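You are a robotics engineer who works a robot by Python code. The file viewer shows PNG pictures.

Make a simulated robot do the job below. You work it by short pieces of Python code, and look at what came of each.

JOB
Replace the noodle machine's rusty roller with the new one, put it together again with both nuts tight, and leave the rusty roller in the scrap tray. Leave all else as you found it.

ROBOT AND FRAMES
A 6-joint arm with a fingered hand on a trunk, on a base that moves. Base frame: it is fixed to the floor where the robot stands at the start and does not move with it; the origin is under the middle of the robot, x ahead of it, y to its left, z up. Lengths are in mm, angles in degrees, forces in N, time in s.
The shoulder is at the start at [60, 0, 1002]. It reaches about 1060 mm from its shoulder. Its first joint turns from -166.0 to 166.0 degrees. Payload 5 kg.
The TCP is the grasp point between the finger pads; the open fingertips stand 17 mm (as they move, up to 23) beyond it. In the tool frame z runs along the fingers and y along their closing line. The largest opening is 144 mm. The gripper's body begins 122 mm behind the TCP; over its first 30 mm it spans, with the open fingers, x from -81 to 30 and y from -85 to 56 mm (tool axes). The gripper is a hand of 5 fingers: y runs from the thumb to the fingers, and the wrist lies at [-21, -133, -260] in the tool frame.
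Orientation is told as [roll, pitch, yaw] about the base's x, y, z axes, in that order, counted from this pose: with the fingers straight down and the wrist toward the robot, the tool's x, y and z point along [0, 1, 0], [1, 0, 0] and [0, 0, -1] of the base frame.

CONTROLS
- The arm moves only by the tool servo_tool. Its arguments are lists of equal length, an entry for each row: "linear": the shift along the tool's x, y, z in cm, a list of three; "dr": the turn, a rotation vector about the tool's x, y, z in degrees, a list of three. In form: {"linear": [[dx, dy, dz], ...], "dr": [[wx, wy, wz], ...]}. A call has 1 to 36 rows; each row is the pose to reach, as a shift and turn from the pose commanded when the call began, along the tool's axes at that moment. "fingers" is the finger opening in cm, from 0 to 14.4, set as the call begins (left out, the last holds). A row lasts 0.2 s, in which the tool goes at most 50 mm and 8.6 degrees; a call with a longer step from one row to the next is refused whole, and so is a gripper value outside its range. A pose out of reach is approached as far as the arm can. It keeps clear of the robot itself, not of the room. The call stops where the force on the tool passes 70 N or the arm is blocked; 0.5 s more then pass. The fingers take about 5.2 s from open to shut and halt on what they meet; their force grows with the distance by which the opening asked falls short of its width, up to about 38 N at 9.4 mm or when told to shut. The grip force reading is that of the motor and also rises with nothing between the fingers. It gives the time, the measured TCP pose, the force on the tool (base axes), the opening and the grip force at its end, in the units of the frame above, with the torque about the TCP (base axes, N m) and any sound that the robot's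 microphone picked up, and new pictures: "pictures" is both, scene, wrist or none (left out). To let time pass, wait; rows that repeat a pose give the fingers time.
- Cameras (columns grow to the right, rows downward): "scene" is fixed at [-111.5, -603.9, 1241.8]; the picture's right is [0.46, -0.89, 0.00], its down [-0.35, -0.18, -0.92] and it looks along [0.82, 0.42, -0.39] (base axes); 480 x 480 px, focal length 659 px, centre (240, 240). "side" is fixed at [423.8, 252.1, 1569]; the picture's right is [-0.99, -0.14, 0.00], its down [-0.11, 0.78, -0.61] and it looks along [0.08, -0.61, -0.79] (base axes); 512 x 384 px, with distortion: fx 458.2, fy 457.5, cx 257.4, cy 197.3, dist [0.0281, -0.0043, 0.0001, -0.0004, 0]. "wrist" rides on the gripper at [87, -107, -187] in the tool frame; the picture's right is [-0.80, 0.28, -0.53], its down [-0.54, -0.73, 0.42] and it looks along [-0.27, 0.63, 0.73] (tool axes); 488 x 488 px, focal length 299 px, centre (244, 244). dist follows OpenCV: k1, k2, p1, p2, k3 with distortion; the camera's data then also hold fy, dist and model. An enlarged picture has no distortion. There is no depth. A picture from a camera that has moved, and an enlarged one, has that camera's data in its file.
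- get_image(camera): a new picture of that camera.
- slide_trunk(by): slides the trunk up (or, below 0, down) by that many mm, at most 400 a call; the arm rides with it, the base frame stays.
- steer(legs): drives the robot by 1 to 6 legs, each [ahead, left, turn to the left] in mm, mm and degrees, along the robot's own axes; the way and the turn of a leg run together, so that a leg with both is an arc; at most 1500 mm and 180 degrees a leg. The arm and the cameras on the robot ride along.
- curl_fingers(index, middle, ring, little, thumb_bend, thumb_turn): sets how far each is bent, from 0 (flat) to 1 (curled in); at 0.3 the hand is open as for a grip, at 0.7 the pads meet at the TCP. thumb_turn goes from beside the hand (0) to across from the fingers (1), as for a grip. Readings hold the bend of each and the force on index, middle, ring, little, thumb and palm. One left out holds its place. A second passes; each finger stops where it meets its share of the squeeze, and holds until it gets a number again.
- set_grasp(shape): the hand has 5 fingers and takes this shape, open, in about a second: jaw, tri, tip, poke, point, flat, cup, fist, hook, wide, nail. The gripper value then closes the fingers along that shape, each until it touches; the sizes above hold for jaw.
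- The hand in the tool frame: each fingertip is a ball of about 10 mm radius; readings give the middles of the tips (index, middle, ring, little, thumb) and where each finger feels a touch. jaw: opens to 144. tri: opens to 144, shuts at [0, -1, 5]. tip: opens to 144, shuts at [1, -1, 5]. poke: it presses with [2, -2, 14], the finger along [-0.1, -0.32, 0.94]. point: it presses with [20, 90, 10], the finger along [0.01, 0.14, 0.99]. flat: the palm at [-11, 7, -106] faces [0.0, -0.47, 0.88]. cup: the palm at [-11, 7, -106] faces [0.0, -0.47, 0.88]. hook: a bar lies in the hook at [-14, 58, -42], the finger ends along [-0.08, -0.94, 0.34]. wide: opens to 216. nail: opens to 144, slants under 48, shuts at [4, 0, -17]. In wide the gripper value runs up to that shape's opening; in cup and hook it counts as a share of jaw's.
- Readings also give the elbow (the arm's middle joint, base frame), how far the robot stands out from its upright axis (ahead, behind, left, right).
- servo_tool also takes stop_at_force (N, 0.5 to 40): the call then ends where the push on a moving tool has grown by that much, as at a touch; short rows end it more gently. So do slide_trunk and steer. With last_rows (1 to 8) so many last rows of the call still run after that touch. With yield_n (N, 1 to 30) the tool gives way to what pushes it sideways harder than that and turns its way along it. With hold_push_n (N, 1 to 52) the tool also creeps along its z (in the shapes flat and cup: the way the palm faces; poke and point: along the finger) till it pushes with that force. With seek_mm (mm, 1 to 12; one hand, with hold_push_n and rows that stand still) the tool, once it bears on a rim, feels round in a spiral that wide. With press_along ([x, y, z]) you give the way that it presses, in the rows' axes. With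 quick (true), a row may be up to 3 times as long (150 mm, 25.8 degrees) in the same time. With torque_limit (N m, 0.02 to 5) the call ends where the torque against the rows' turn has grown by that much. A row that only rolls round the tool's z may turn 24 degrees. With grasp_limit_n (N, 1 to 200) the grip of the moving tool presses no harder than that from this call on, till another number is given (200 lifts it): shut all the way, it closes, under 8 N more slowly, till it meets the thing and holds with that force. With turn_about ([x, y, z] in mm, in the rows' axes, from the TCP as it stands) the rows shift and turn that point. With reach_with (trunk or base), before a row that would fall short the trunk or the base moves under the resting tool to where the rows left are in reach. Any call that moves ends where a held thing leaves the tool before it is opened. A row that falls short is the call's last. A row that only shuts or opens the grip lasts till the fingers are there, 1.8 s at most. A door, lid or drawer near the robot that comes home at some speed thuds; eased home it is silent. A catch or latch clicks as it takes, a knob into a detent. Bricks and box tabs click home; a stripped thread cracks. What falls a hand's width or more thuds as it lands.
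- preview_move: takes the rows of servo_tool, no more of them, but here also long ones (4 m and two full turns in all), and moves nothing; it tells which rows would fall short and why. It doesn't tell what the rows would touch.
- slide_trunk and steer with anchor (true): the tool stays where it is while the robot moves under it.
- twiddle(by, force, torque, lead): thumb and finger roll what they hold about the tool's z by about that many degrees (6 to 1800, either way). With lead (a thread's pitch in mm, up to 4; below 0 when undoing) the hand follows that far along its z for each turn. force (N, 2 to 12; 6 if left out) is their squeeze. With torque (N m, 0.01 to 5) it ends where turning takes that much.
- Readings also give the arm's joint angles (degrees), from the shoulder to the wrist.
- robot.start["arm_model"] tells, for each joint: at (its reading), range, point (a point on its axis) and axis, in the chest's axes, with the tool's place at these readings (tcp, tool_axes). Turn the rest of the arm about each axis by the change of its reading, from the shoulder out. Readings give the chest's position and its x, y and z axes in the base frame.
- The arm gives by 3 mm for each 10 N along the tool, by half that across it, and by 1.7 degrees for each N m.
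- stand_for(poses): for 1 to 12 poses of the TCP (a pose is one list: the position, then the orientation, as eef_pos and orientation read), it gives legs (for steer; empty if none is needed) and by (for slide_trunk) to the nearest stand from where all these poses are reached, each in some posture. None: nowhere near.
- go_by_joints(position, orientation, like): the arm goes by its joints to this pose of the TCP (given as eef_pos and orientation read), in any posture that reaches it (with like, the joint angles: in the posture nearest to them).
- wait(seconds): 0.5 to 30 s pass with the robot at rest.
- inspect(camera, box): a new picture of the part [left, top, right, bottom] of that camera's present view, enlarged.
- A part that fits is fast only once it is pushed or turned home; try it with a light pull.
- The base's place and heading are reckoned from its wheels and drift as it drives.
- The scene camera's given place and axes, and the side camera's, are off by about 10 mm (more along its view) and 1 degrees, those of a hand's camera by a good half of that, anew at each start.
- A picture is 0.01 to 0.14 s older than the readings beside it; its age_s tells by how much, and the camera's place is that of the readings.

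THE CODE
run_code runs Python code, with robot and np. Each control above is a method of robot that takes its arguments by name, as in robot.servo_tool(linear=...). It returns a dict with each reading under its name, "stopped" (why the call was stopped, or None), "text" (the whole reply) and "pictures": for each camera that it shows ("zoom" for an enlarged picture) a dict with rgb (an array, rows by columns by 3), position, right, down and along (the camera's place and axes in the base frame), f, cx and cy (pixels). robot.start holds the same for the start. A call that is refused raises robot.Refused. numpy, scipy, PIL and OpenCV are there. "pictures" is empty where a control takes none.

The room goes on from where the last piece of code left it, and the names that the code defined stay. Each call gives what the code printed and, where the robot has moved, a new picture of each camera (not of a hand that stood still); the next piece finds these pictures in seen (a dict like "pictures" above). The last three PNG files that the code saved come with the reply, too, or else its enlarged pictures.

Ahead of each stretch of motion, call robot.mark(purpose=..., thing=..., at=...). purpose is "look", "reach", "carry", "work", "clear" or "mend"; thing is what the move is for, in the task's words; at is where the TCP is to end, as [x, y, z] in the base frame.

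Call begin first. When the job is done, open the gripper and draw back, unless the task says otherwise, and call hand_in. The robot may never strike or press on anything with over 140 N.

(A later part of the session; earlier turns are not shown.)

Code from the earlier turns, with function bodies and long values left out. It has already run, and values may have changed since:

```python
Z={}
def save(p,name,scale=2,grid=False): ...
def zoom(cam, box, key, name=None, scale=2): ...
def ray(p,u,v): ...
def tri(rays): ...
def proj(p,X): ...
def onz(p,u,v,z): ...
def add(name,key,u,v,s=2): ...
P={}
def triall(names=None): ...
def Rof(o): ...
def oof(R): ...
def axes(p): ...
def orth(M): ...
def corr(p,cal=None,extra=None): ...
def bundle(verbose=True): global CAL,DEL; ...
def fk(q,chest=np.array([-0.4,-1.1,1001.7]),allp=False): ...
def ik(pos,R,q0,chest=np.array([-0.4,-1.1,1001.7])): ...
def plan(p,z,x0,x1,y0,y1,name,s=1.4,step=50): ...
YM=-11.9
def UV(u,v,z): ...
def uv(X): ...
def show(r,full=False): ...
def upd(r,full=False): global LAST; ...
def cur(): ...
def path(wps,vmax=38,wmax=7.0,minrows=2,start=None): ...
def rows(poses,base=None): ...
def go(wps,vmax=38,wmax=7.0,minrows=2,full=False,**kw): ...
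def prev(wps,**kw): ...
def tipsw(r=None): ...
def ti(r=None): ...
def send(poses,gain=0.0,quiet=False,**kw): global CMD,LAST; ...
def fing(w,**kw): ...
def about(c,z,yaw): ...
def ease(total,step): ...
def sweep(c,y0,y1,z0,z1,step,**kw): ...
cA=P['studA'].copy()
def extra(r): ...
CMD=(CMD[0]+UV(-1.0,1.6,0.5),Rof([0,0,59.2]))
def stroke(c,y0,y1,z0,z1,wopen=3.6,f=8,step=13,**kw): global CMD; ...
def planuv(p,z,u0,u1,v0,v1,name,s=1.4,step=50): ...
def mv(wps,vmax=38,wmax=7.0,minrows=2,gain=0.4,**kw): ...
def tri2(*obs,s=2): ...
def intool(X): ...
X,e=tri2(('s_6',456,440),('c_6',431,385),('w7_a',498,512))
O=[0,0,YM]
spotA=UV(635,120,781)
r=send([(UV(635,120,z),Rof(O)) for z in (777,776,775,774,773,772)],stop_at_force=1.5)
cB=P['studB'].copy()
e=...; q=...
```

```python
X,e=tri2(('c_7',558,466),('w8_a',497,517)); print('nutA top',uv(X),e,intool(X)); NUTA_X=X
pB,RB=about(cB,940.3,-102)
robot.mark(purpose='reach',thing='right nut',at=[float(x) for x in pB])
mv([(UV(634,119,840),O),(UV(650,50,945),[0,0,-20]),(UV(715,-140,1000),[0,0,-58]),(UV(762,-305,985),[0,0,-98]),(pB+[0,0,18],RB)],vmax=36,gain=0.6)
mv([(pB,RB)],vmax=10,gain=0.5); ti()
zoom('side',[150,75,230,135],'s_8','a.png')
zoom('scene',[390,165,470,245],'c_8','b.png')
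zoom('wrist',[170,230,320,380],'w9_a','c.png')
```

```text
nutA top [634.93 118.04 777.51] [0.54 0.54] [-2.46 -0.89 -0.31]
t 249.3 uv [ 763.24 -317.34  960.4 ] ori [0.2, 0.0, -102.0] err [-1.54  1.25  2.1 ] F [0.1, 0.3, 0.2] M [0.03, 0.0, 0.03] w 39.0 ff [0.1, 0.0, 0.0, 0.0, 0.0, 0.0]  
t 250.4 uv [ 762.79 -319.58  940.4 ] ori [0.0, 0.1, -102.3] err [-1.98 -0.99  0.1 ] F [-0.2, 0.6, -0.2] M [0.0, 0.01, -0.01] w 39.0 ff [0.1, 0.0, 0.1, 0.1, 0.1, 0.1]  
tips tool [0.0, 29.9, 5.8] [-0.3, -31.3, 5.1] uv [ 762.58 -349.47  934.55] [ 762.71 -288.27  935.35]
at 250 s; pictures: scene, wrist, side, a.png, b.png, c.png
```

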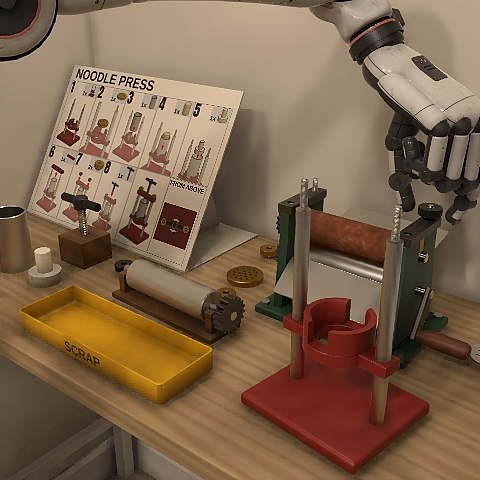

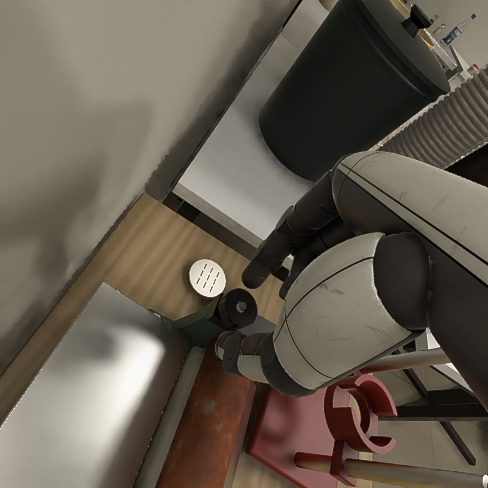

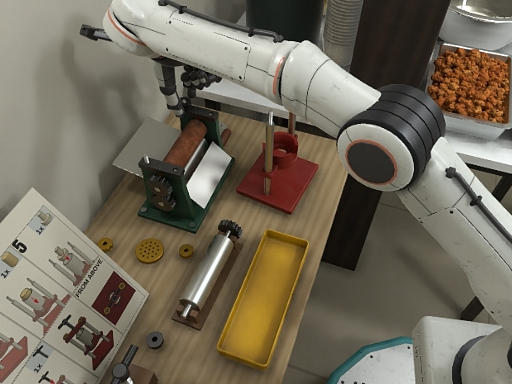

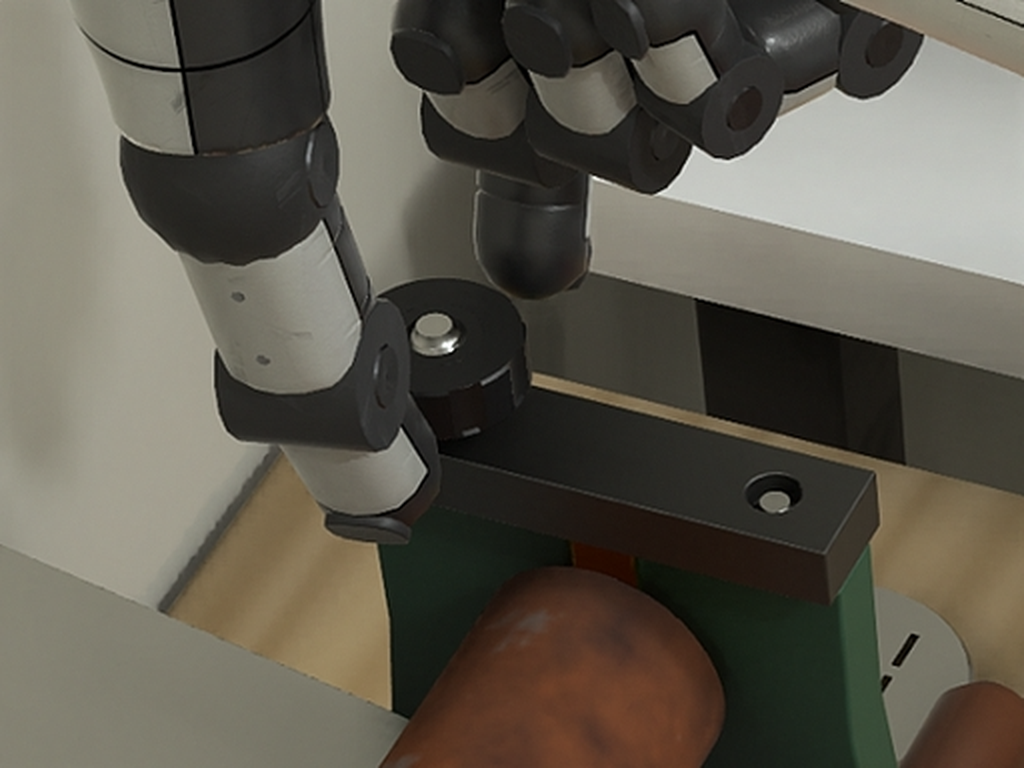

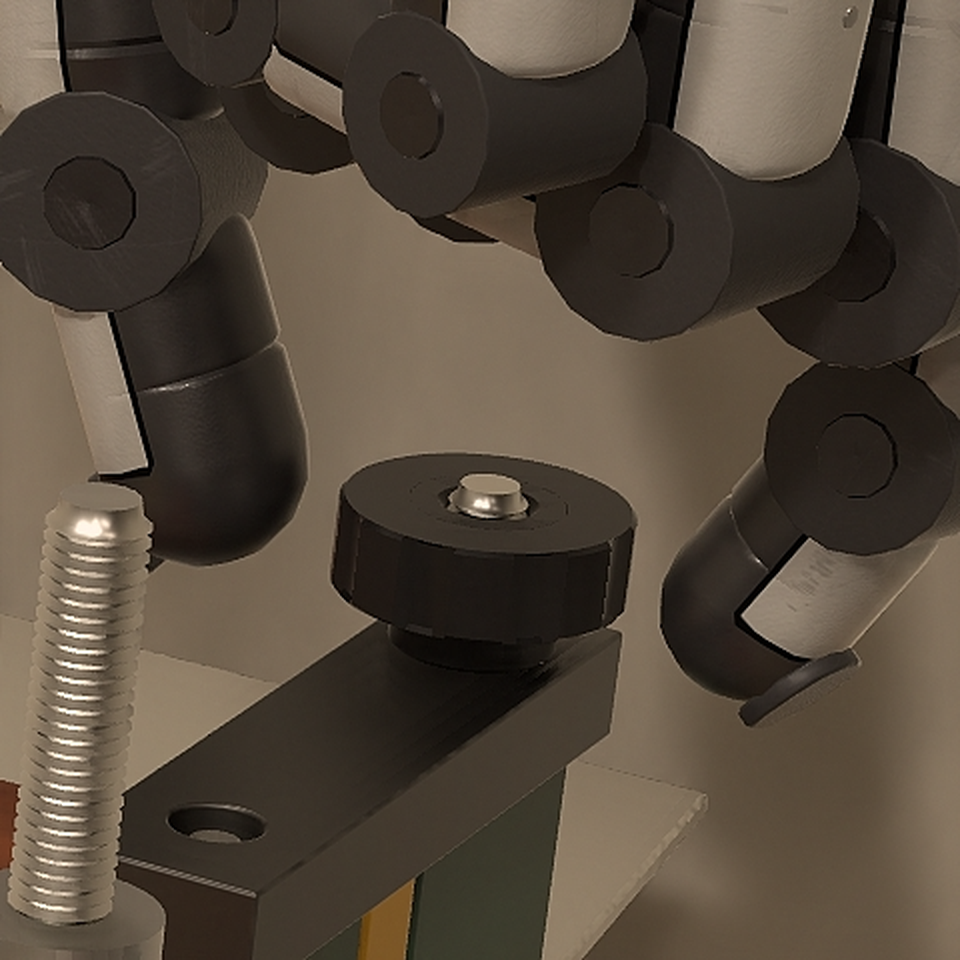

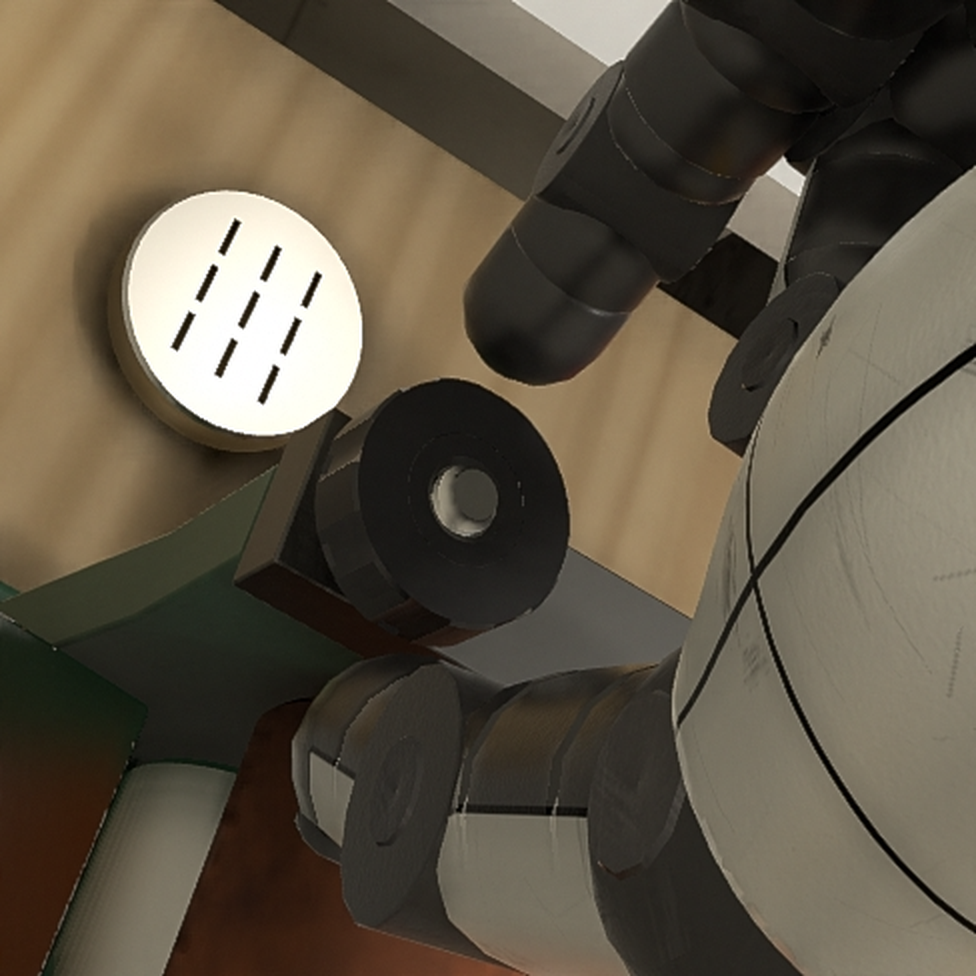

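```python
add('studB','w9_a',475,495); print(uv(onz(corr(Z['w9_a']),475/2,495/2,940.47)))
cB=UV(764.6,-318.0,940.5)
robot.mark(purpose='work',thing='right nut',at=[float(cB[0]),float(cB[1]),965.0])
r=send([about(cB,940.0,-102)]*2,gain=0.3); 
r=fing(0,grasp_limit_n=25,gain=0.3); ti(); print(extra(r))
for y0,y1 in [(-102,-96),(-96,-88),(-88,-76)]:
    r=sweep(cB,y0,y1,940,940,4); print(extra(r))
zoom('scene',[390,165,470,245],'c_8','b.png')
zoom('wrist',[170,230,320,380],'w10_a','c.png')
```

```text
[ 764.22 -319.39  940.47]
t 250.9 uv [ 763.41 -319.14  939.2 ] ori [0.1, 0.1, -102.3] err [-0.98 -0.44 -0.8 ] F [0.1, 0.2, 0.1] M [0.03, 0.02, 0.03] w 39.0 ff [0.1, 0.1, 0.0, 0.0, 0.1, 0.0]  
t 252.4 uv [ 761.26 -319.59  940.  ] ori [-0.1, 0.0, -102.1] err [-2.84 -0.76  0.24] F [-4.4, 2.0, 0.2] M [0.0, 0.03, -0.01] w 23.3 ff [21.9, 0.0, 0.0, 0.0, 21.9, 0.0]  
tips tool [2.2, 20.4, 5.6] [-1.9, -23.0, 3.9] uv [ 763.38 -340.    934.4 ] [ 759.44 -296.59  936.1 ]
{'touch': [[4.2, 13.1, 6.2], None, None, None, [1.8, -16.6, 3.9]], "joints allow a turn about the tool's z of": [10.0, -120.0]}
t 253.4 uv [ 761.5  -319.75  940.1 ] ori [0.0, 0.0, -96.5] err [-2.97 -1.03  0.1 ] F [-6.2, 2.8, 0.3] M [-0.04, 0.05, -0.04] w 23.2 ff [21.8, 0.1, 0.1, 0.0, 22.8, 0.0]  
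{'touch': [[4.4, 14.3, 6.1], None, None, None, [1.8, -15.4, 3.7]], "joints allow a turn about the tool's z of": [10.0, -110.0]}
t 254.2 uv [ 760.9  -320.79  940.4 ] ori [0.0, -0.1, -88.5] err [-3.67 -2.07  0.4 ] F [-9.7, 1.4, 0.6] M [-0.01, -0.01, -0.03] w 23.2 ff [21.9, 0.0, 0.1, 0.0, 22.7, 0.1]  
{'touch': [[3.6, 14.1, 6.3], None, None, None, [3.0, -16.2, 4.6]], "joints allow a turn about the tool's z of": [20.0, -110.0]}
t 255.4 uv [ 761.54 -321.37  940.3 ] ori [-0.1, 0.0, -76.6] err [-3.19 -2.66  0.3 ] F [-10.4, 1.3, 0.1] M [0.01, 0.05, -0.03] w 23.0 ff [21.9, 0.0, 0.1, 0.0, 24.4, 0.0]  
{'touch': [[4.1, 14.4, 6.0], None, None, None, [3.7, -14.8, 3.6]], "joints allow a turn about the tool's z of": [30.0, -100.0]}
at 255 s; pictures: scene, wrist, side, b.png, c.png
```

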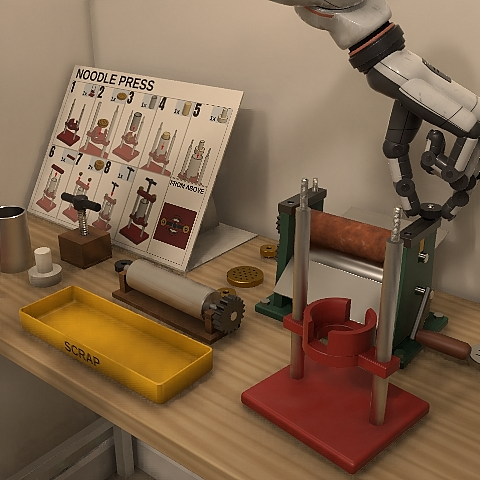

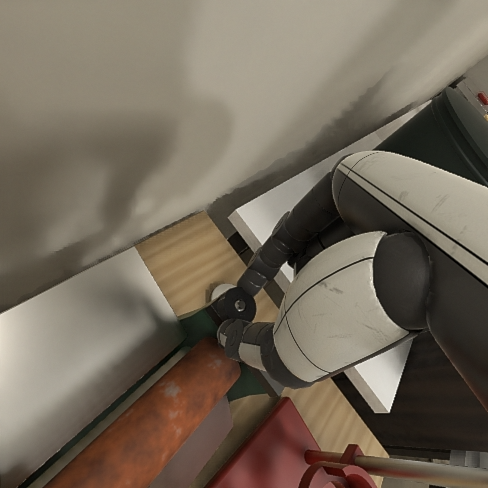

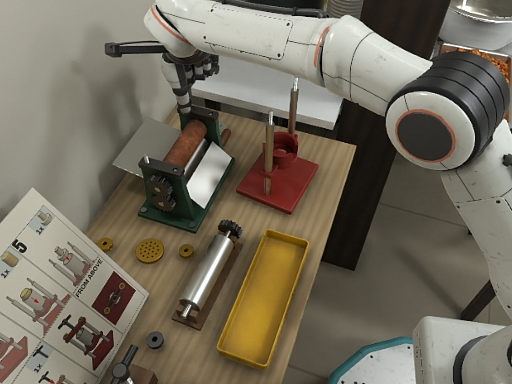

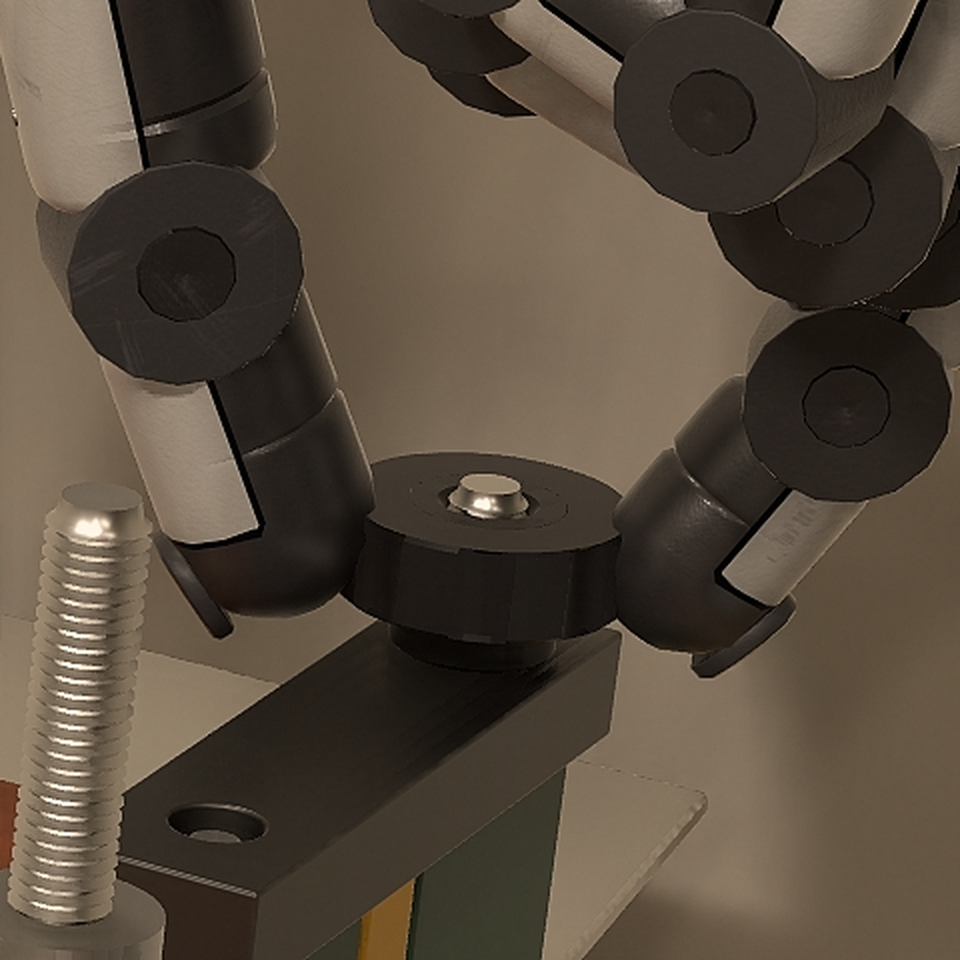

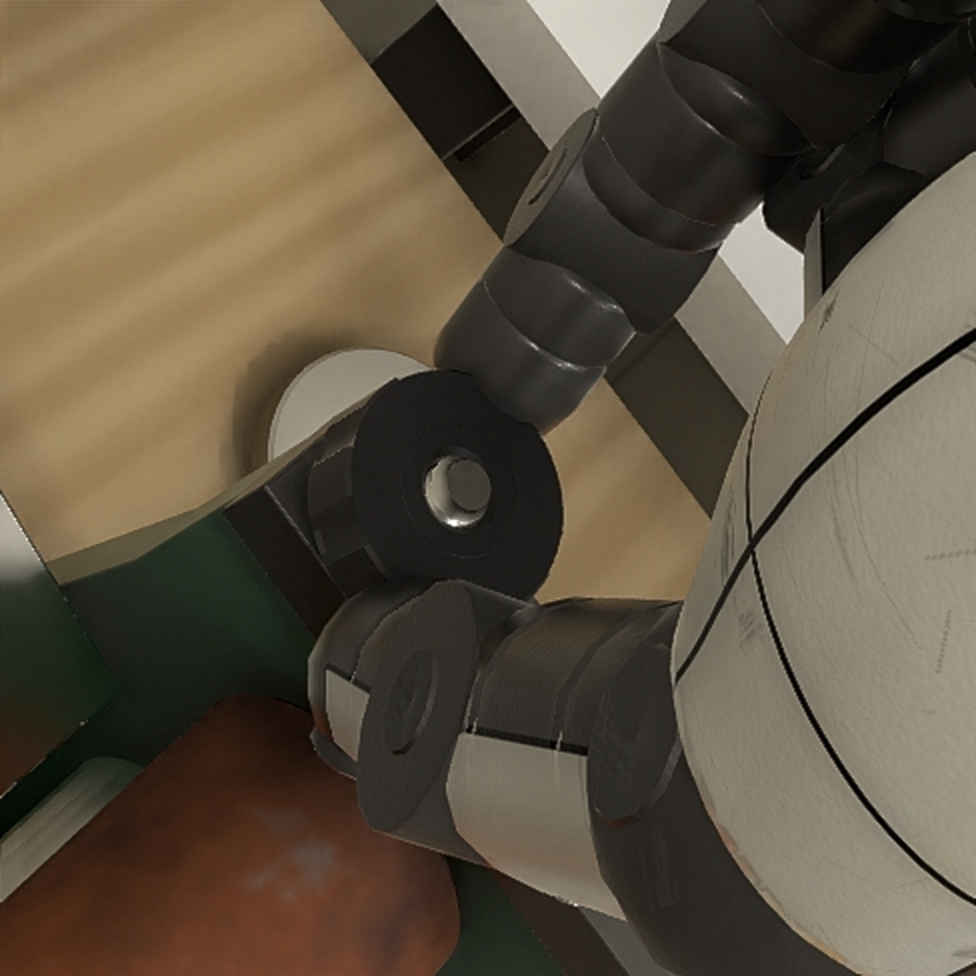

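```python
cB=UV(764.3,-318.9,940.5)
r=sweep(cB,-76,12,940,941.3,13,fingers=0,grasp_limit_n=8)
assert not r['stopped'] and abs(r['orientation'][2]-12)<2, r['text']
z=941.3
for i in range(8):
    stroke(cB,-102,12,z,z+0.42,wopen=3.5); z+=0.38
ti()
zoom('side',[150,75,230,135],'s_9','a.png')
zoom('scene',[390,165,470,245],'c_9','b.png')
zoom('wrist',[170,230,320,380],'w11_a','c.png')
```

```text
t 257.5 uv [ 766.8  -320.16  941.  ] ori [-0.4, -0.1, 12.4] err [ 1.78 -1.36 -0.3 ] F [1.0, -2.6, -2.4] M [0.0, -0.07, 0.01] w 26.4 ff [6.2, 0.0, 0.0, 0.0, 5.8, 0.0]  
t 262.7 uv [ 763.68 -319.9   941.2 ] ori [-0.1, -0.2, -102.2] err [-0.42 -0.3  -0.1 ] F [-0.3, 0.6, 0.5] M [0.05, 0.02, -0.05] w 24.3 ff [6.6, 0.0, 0.0, 0.0, 7.1, 0.0]  
t 265.3 uv [ 766.59 -320.62  942.4 ] ori [-0.4, -0.3, 11.8] err [ 1.57 -1.82  0.68] F [3.0, -0.2, 0.6] M [0.01, -0.02, -0.04] w 24.4 ff [8.0, 0.1, 0.0, 0.0, 5.3, 0.1]  
t 270.5 uv [ 762.83 -319.26  943.  ] ori [-0.2, 0.1, -102.0] err [-1.27  0.34  1.32] F [-0.1, -0.2, 0.3] M [0.01, -0.01, 0.04] w 25.5 ff [6.8, 0.0, 0.1, 0.0, 6.4, 0.0]  
t 273.1 uv [ 763.89 -319.45  942.7 ] ori [-0.7, 0.1, 12.2] err [-1.13 -0.65  0.6 ] F [1.9, -0.7, 1.4] M [-0.02, -0.02, -0.02] w 25.6 ff [6.7, 0.0, 0.1, 0.0, 5.2, 0.0]  
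t 278.5 uv [ 765.11 -320.42  941.6 ] ori [-0.2, 0.2, -102.0] err [ 1.02 -0.82 -0.46] F [-0.2, 0.9, 0.0] M [-0.02, 0.01, -0.01] w 23.1 ff [7.8, 0.1, 0.0, 0.1, 7.9, 0.0]  
t 281.3 uv [ 764.34 -319.15  942.5 ] ori [0.0, 0.0, 11.8] err [-0.68 -0.35  0.02] F [1.0, -2.1, 0.7] M [-0.02, 0.0, 0.01] w 24.0 ff [7.7, 0.1, 0.0, 0.0, 7.4, 0.0]  
t 286.4 uv [ 764.1 -319.5  943. ] ori [0.1, 0.3, -101.7] err [0.01 0.09 0.56] F [1.1, -2.5, 1.1] M [0.01, -0.01, 0.01] w 22.5 ff [7.6, 0.0, 0.0, 0.0, 6.2, 0.1]  
t 289.2 uv [ 764.63 -319.09  942.8 ] ori [-0.3, -0.1, 12.0] err [-0.39 -0.29 -0.06] F [0.8, -2.9, 0.0] M [-0.02, -0.03, -0.06] w 25.4 ff [6.2, 0.1, 0.2, 0.1, 6.4, 0.0]  
t 294.4 uv [ 764.88 -318.83  942.5 ] ori [-0.1, 0.1, -102.0] err [ 0.78  0.77 -0.32] F [1.6, -0.3, -0.2] M [0.01, 0.0, -0.03] w 23.1 ff [7.5, 0.1, 0.0, 0.1, 8.1, 0.1]  
t 297.7 uv [ 764.9  -318.93  942.6 ] ori [0.3, 0.1, 11.6] err [-0.12 -0.13 -0.64] F [-3.2, 2.1, -1.5] M [-0.01, 0.0, 0.0] w 24.3 ff [6.2, 0.0, 0.1, 0.0, 8.6, 0.0]  
t 303.6 uv [ 763.47 -318.92  942.6 ] ori [0.0, 0.0, -101.7] err [-0.63  0.68 -0.6 ] F [0.1, -0.8, -0.3] M [0.02, -0.01, 0.06] w 23.5 ff [8.1, 0.0, 0.1, 0.0, 7.4, 0.0]  
t 306.3 uv [ 766.18 -319.17  943.6 ] ori [-0.6, 0.0, 12.0] err [ 1.16 -0.37 -0.02] F [-0.4, -1.8, 0.0] M [0.01, 0.01, -0.01] w 23.1 ff [5.6, 0.1, 0.0, 0.0, 7.1, 0.0]  
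t 311.5 uv [ 762.55 -318.91  943.4 ] ori [-0.2, 0.3, -102.0] err [-1.55  0.69 -0.18] F [-1.8, 0.3, 0.1] M [-0.05, 0.02, 0.0] w 22.8 ff [8.2, 0.1, 0.0, 0.0, 7.7, 0.1]  
t 314.1 uv [ 766.79 -319.65  944.7 ] ori [-0.3, -0.2, 12.2] err [ 1.77 -0.85  0.7 ] F [-0.3, -3.8, 0.2] M [-0.02, 0.0, -0.04] w 21.0 ff [7.8, 0.0, 0.0, 0.1, 8.0, 0.0]  
t 319.5 uv [ 763.52 -319.63  943.4 ] ori [-0.2, 0.3, -102.1] err [-0.58 -0.03 -0.56] F [-0.4, 0.1, 0.3] M [0.01, 0.01, 0.03] w 26.3 ff [6.4, 0.1, 0.0, 0.0, 6.2, 0.0]  
t 322.4 uv [ 765.7  -318.35  945.5 ] ori [0.1, -0.1, 12.1] err [0.68 0.45 1.12] F [1.1, -3.3, 0.9] M [0.0, 0.02, 0.0] w 24.8 ff [6.6, 0.0, 0.0, 0.0, 6.3, 0.0]  
tips tool [0.8, 22.2, 5.0] [-0.4, -22.2, 3.6] uv [ 785.66 -308.58  940.54] [ 745.59 -327.74  941.86]
at 322 s; pictures: scene, wrist, side, a.png, b.png, c.png
```

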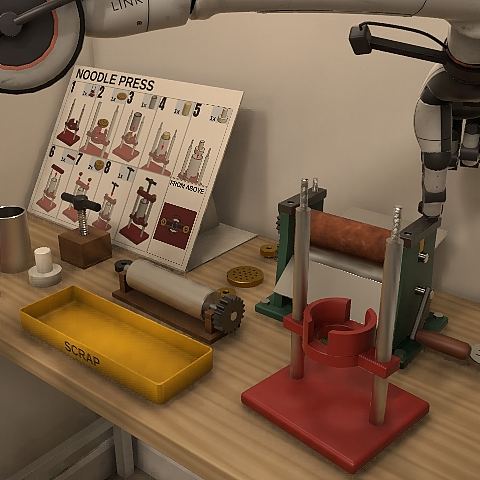

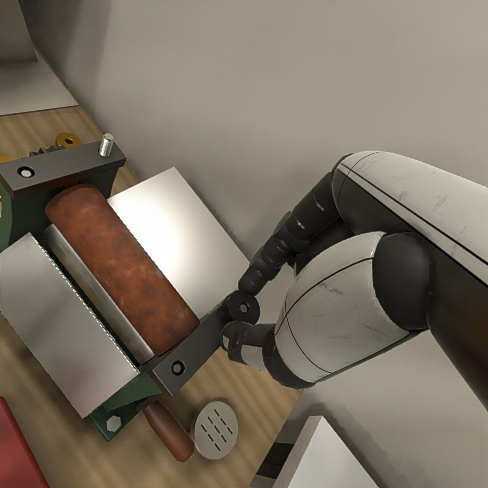

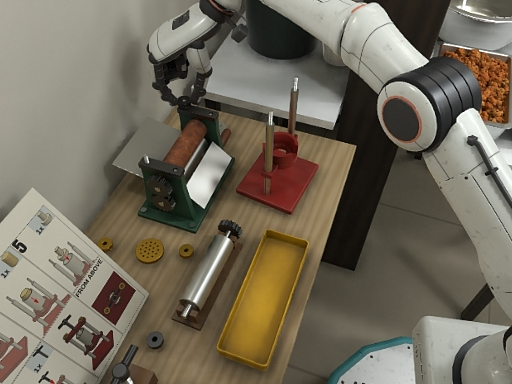

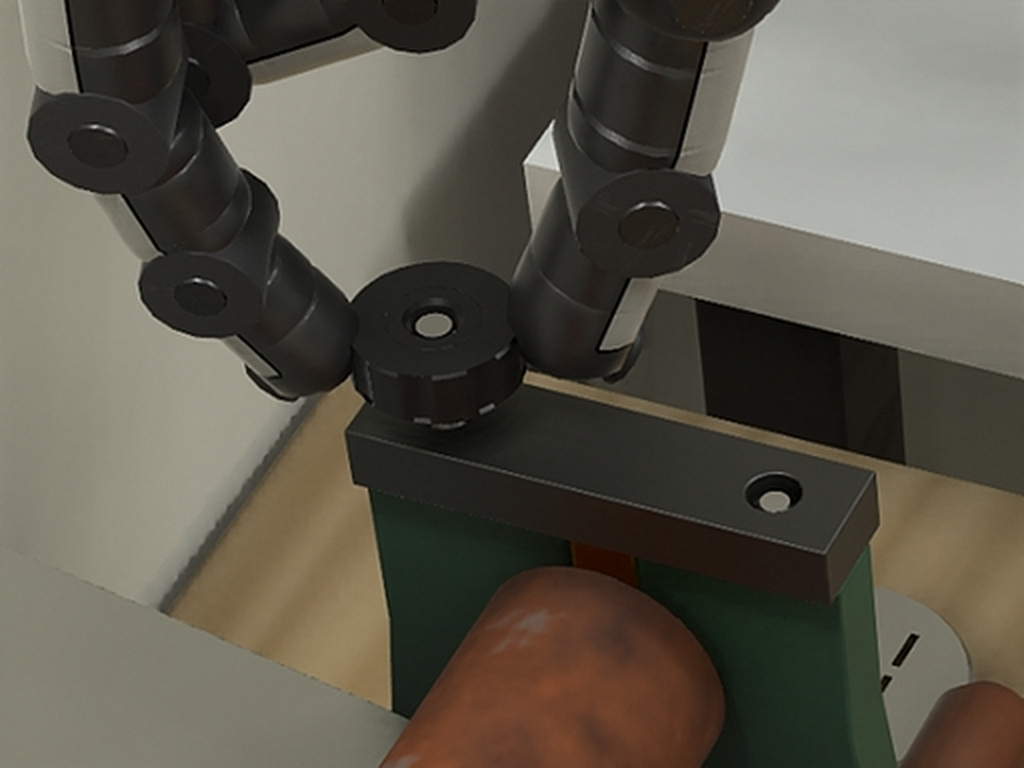

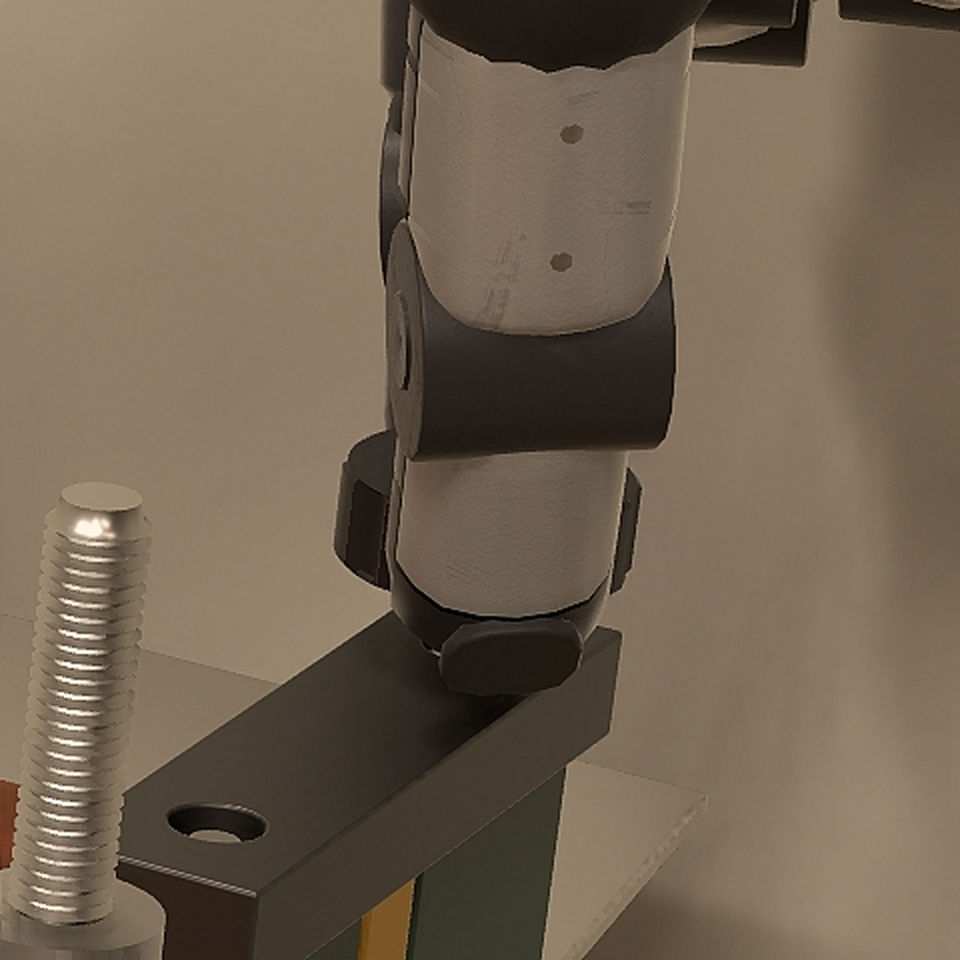

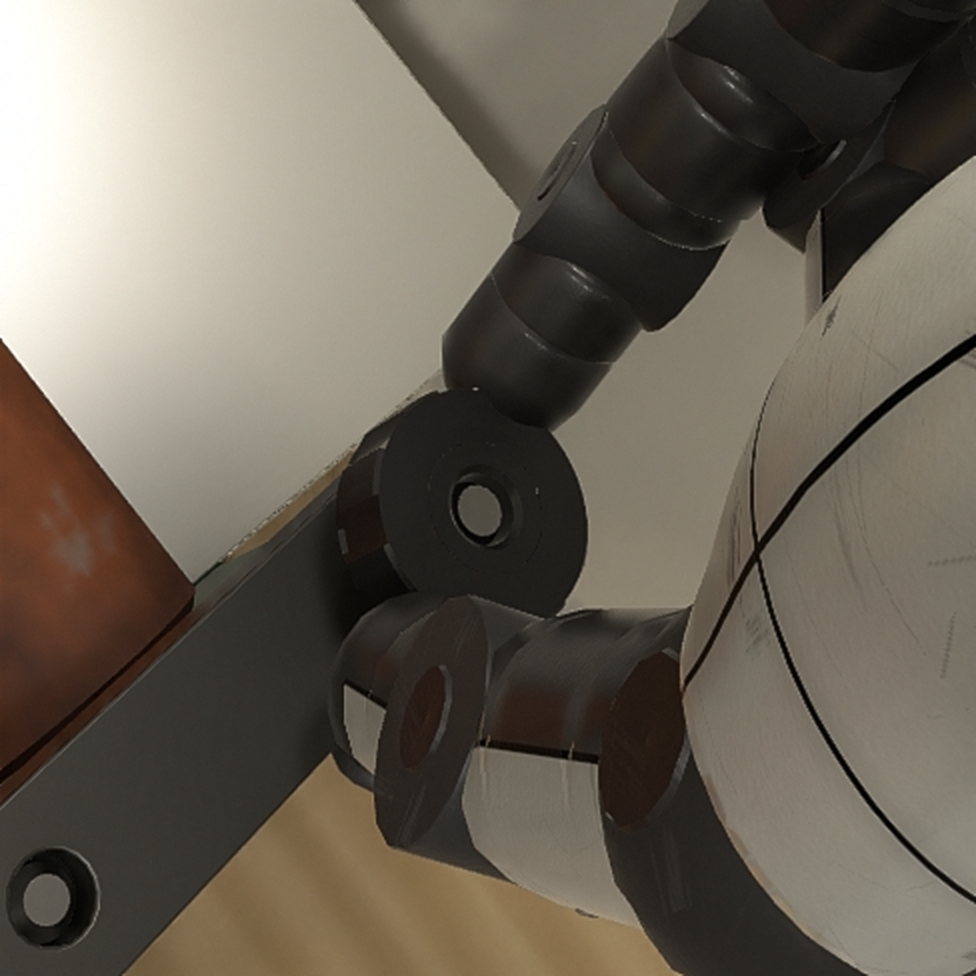

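```python
stroke(cB,-102,12,943.2,943.5,wopen=3.5)
stroke(cB,-102,12,943.5,943.8,wopen=3.5)
stroke(cB,-102,5,944.0,944.2,wopen=3.5); ti()
r=send([about(cB,944.2+d,5) for d in (1.5,4,8,12,17,21)],stop_at_force=4,gain=0.3); ti(); print(extra(r))
zoom('side',[150,70,230,130],'s_9','a.png')
zoom('scene',[390,160,470,240],'c_9','b.png')
zoom('wrist',[170,230,320,380],'w12_a','c.png')
```

```text
t 327.8 uv [ 763.18 -319.49  943.4 ] ori [0.1, 0.1, -102.1] err [-0.92  0.1   0.2 ] F [1.2, -0.6, 0.6] M [-0.06, 0.01, -0.04] w 25.2 ff [6.7, 0.0, 0.0, 0.0, 6.5, 0.0]  
t 330.4 uv [ 765.13 -318.57  944.3 ] ori [-0.4, 0.0, 11.9] err [0.11 0.23 0.8 ] F [0.8, -0.7, 0.2] M [-0.03, -0.01, -0.05] w 24.2 ff [8.0, 0.0, 0.0, 0.0, 6.4, 0.0]  
t 335.6 uv [ 764.71 -319.48  942.9 ] ori [-0.2, 0.2, -101.8] err [ 0.61  0.12 -0.6 ] F [-0.4, -0.5, 0.5] M [-0.07, -0.01, 0.05] w 23.6 ff [8.7, 0.1, 0.0, 0.1, 6.9, 0.1]  
t 338.4 uv [ 764.5  -319.93  943.1 ] ori [-0.2, 0.0, 12.1] err [-0.52 -1.13 -0.7 ] F [1.9, -2.0, 1.1] M [-0.04, -0.05, -0.01] w 22.4 ff [7.1, 0.1, 0.0, 0.1, 6.1, 0.0]  
t 343.6 uv [ 765.53 -319.    943.8 ] ori [-0.4, 0.1, -102.1] err [ 1.43  0.6  -0.2 ] F [0.1, -0.8, 0.0] M [0.02, 0.0, 0.0] w 25.6 ff [6.8, 0.0, 0.1, 0.1, 6.3, 0.0]  
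t 346.2 uv [ 766.04 -318.99  944.2 ] ori [0.1, 0.0, 4.9] err [ 1.01 -0.11  0.  ] F [0.7, -2.1, -0.5] M [-0.05, -0.03, -0.01] w 24.3 ff [7.1, 0.1, 0.0, 0.1, 6.4, 0.0]  
tips tool [-0.4, 22.4, 6.2] [-0.9, -22.7, 3.9] uv [ 787.6  -312.89  938.  ] [ 744.57 -326.41  940.3 ]
t 347.4 uv [ 764.18 -318.88  944.7 ] ori [0.1, 0.1, 4.9] err [0. 0. 0.] F [2.6, -1.8, 1.0] M [0.0, -0.01, -0.03] w 24.4 ff [8.4, 0.0, 0.0, 0.1, 5.6, 0.0] stopped in row 3: the force on the tool changed by as much as was asked; the commanded pose now lies on the row's line, as far along as the tool got 
tips tool [0.6, 21.7, 5.1] [-1.3, -23.1, 3.5] uv [ 784.77 -312.02  939.56] [ 742.43 -326.79  941.24]
{'touch': [[1.6, 14.8, 6.6], None, None, None, [-1.8, -12.9, 3.6]], "joints allow a turn about the tool's z of": [120.0, -10.0], 'stopped in row 3': "the force on the tool changed by as much as was asked; the commanded pose now lies on the row's line, as far along as the tool got"}
at 347 s; pictures: scene, wrist, side, a.png, b.png, c.png
```

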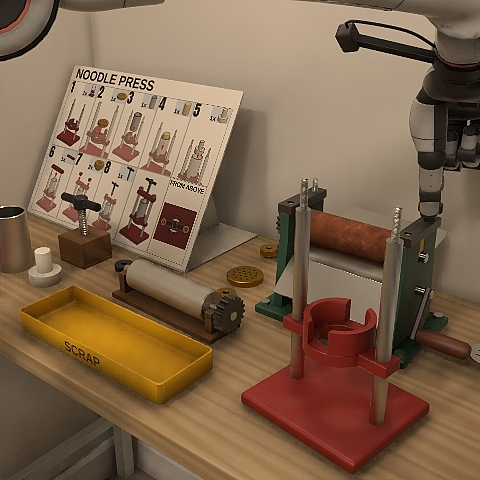

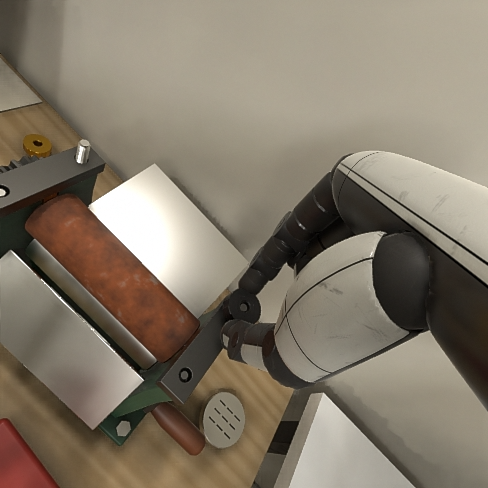

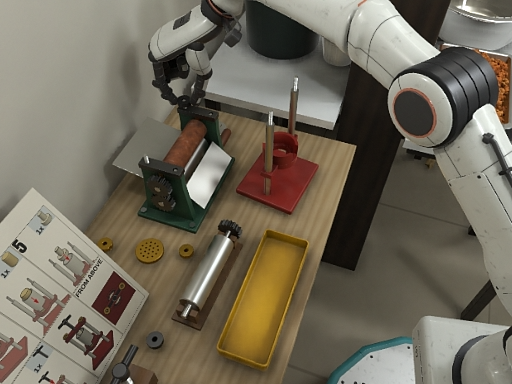

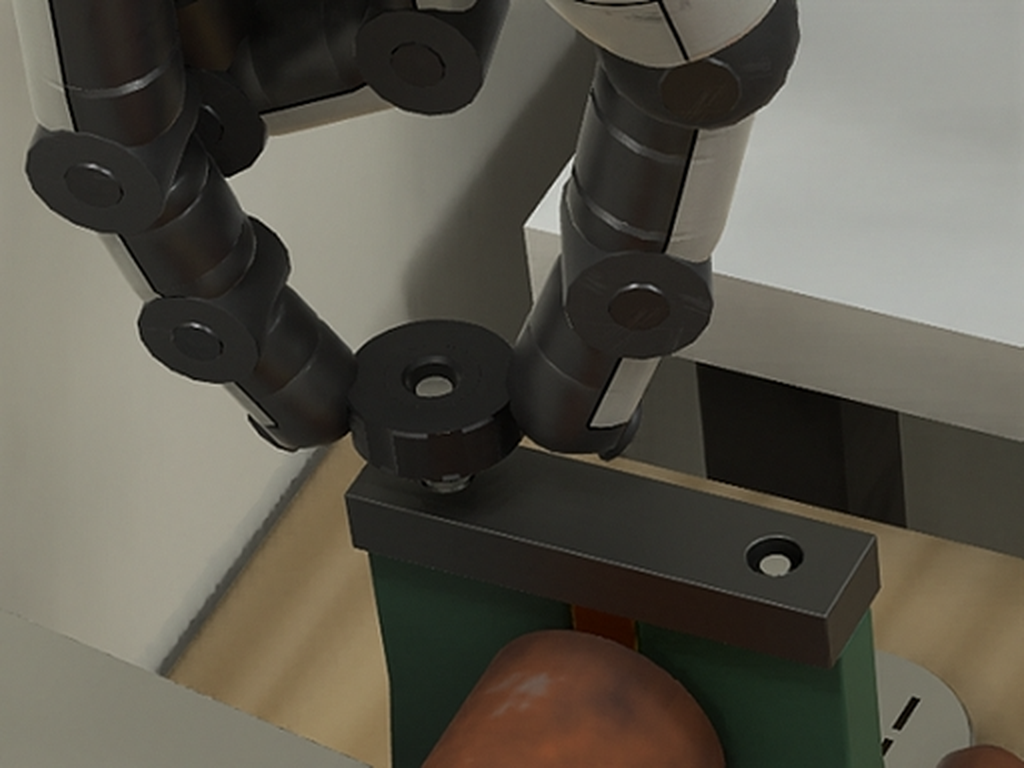

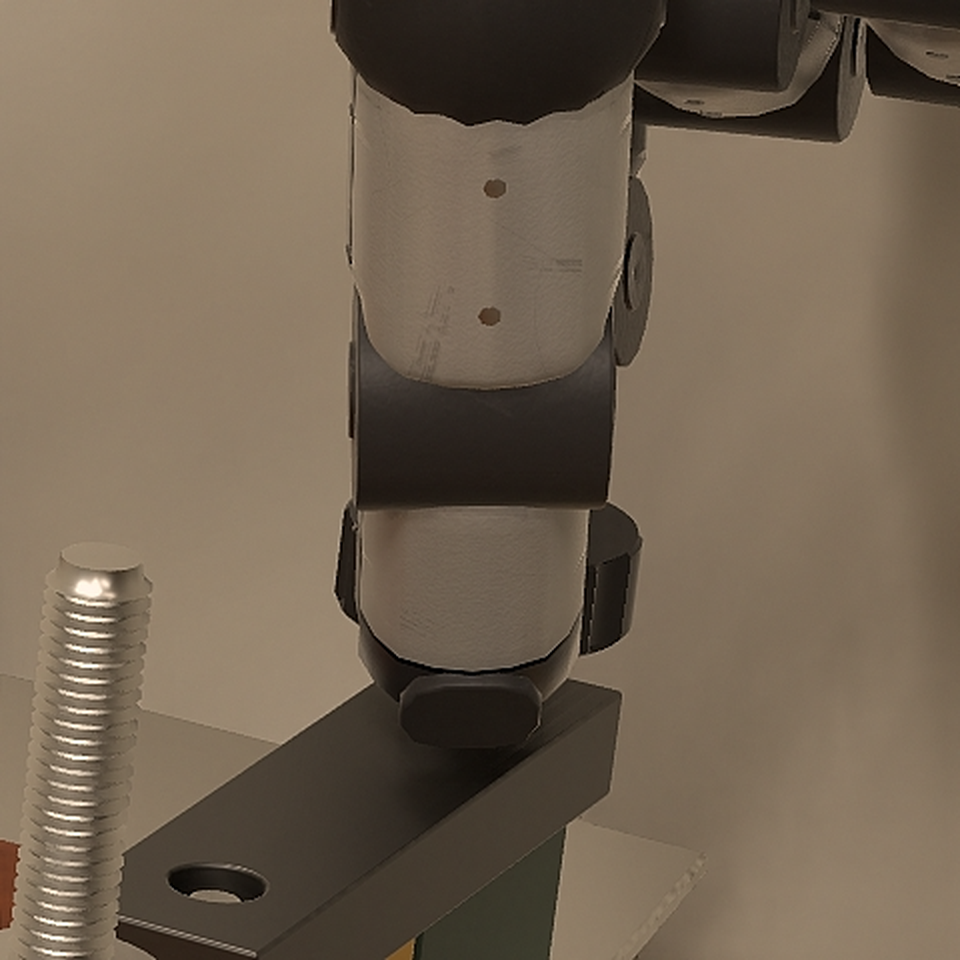

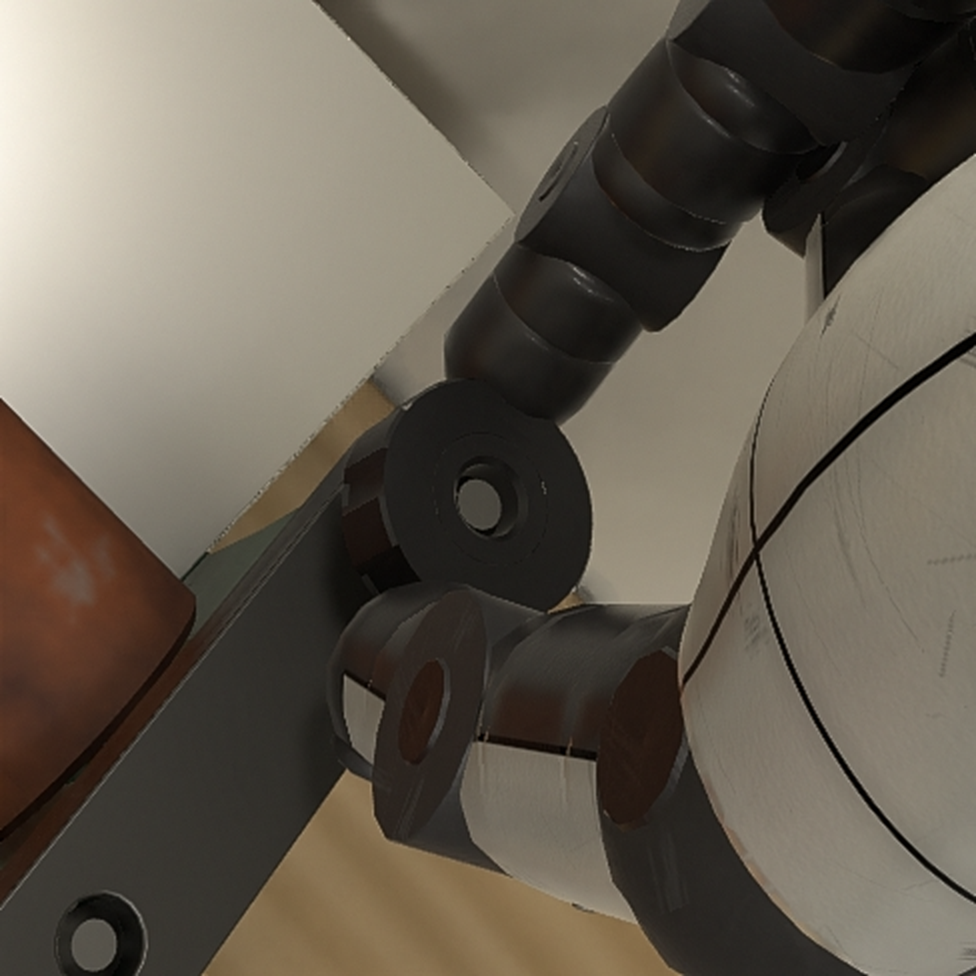

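```python
cB=UV(764.6,-319.2,940.5)
stroke(cB,-102,5,944.0,945.5,wopen=3.5); ti()
r=send([about(cB,945.5+d,5) for d in (1.5,4,8,12,17,21)],stop_at_force=4,gain=0.3); ti(); print(extra(r))
zoom('side',[150,70,230,130],'s_9','a.png')
zoom('scene',[390,160,470,240],'c_9','b.png')
zoom('wrist',[170,230,320,380],'w12_a','c.png')
```

```text
t 352.9 uv [ 765.33 -319.96  944.5 ] ori [0.1, 0.1, -101.9] err [ 0.93 -0.06  0.5 ] F [-1.0, -0.9, -0.2] M [-0.01, 0.02, -0.01] w 26.1 ff [3.3, 0.0, 0.1, 0.0, 2.6, 0.0]  
t 355.5 uv [ 766.23 -318.44  945.8 ] ori [-0.2, -0.3, 4.9] err [0.9  0.74 0.3 ] F [1.2, -1.6, 1.2] M [-0.02, -0.02, -0.02] w 27.6 ff [6.2, 0.0, 0.0, 0.0, 6.0, 0.1]  
tips tool [0.1, 21.2, 5.2] [-0.3, -24.0, 3.6] uv [ 786.53 -312.23  940.71] [ 743.36 -325.67  942.08]
t 357.2 uv [ 764.59 -318.89  966.8 ] ori [-0.2, -0.3, 4.9] err [-0.74  0.3   0.3 ] F [0.6, 0.1, 0.5] M [-0.02, 0.01, 0.01] w 27.6 ff [6.2, 0.0, 0.0, 0.0, 6.1, 0.0]  
tips tool [0.1, 21.2, 5.2] [-0.3, -24.0, 3.6] uv [ 784.89 -312.68  961.71] [ 741.72 -326.12  963.08]
{'touch': [[-0.3, 14.3, 5.7], None, None, None, [1.4, -14.2, 2.8]], "joints allow a turn about the tool's z of": [110.0, -10.0]}
at 357 s; pictures: scene, wrist, side, a.png, b.png, c.png
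```

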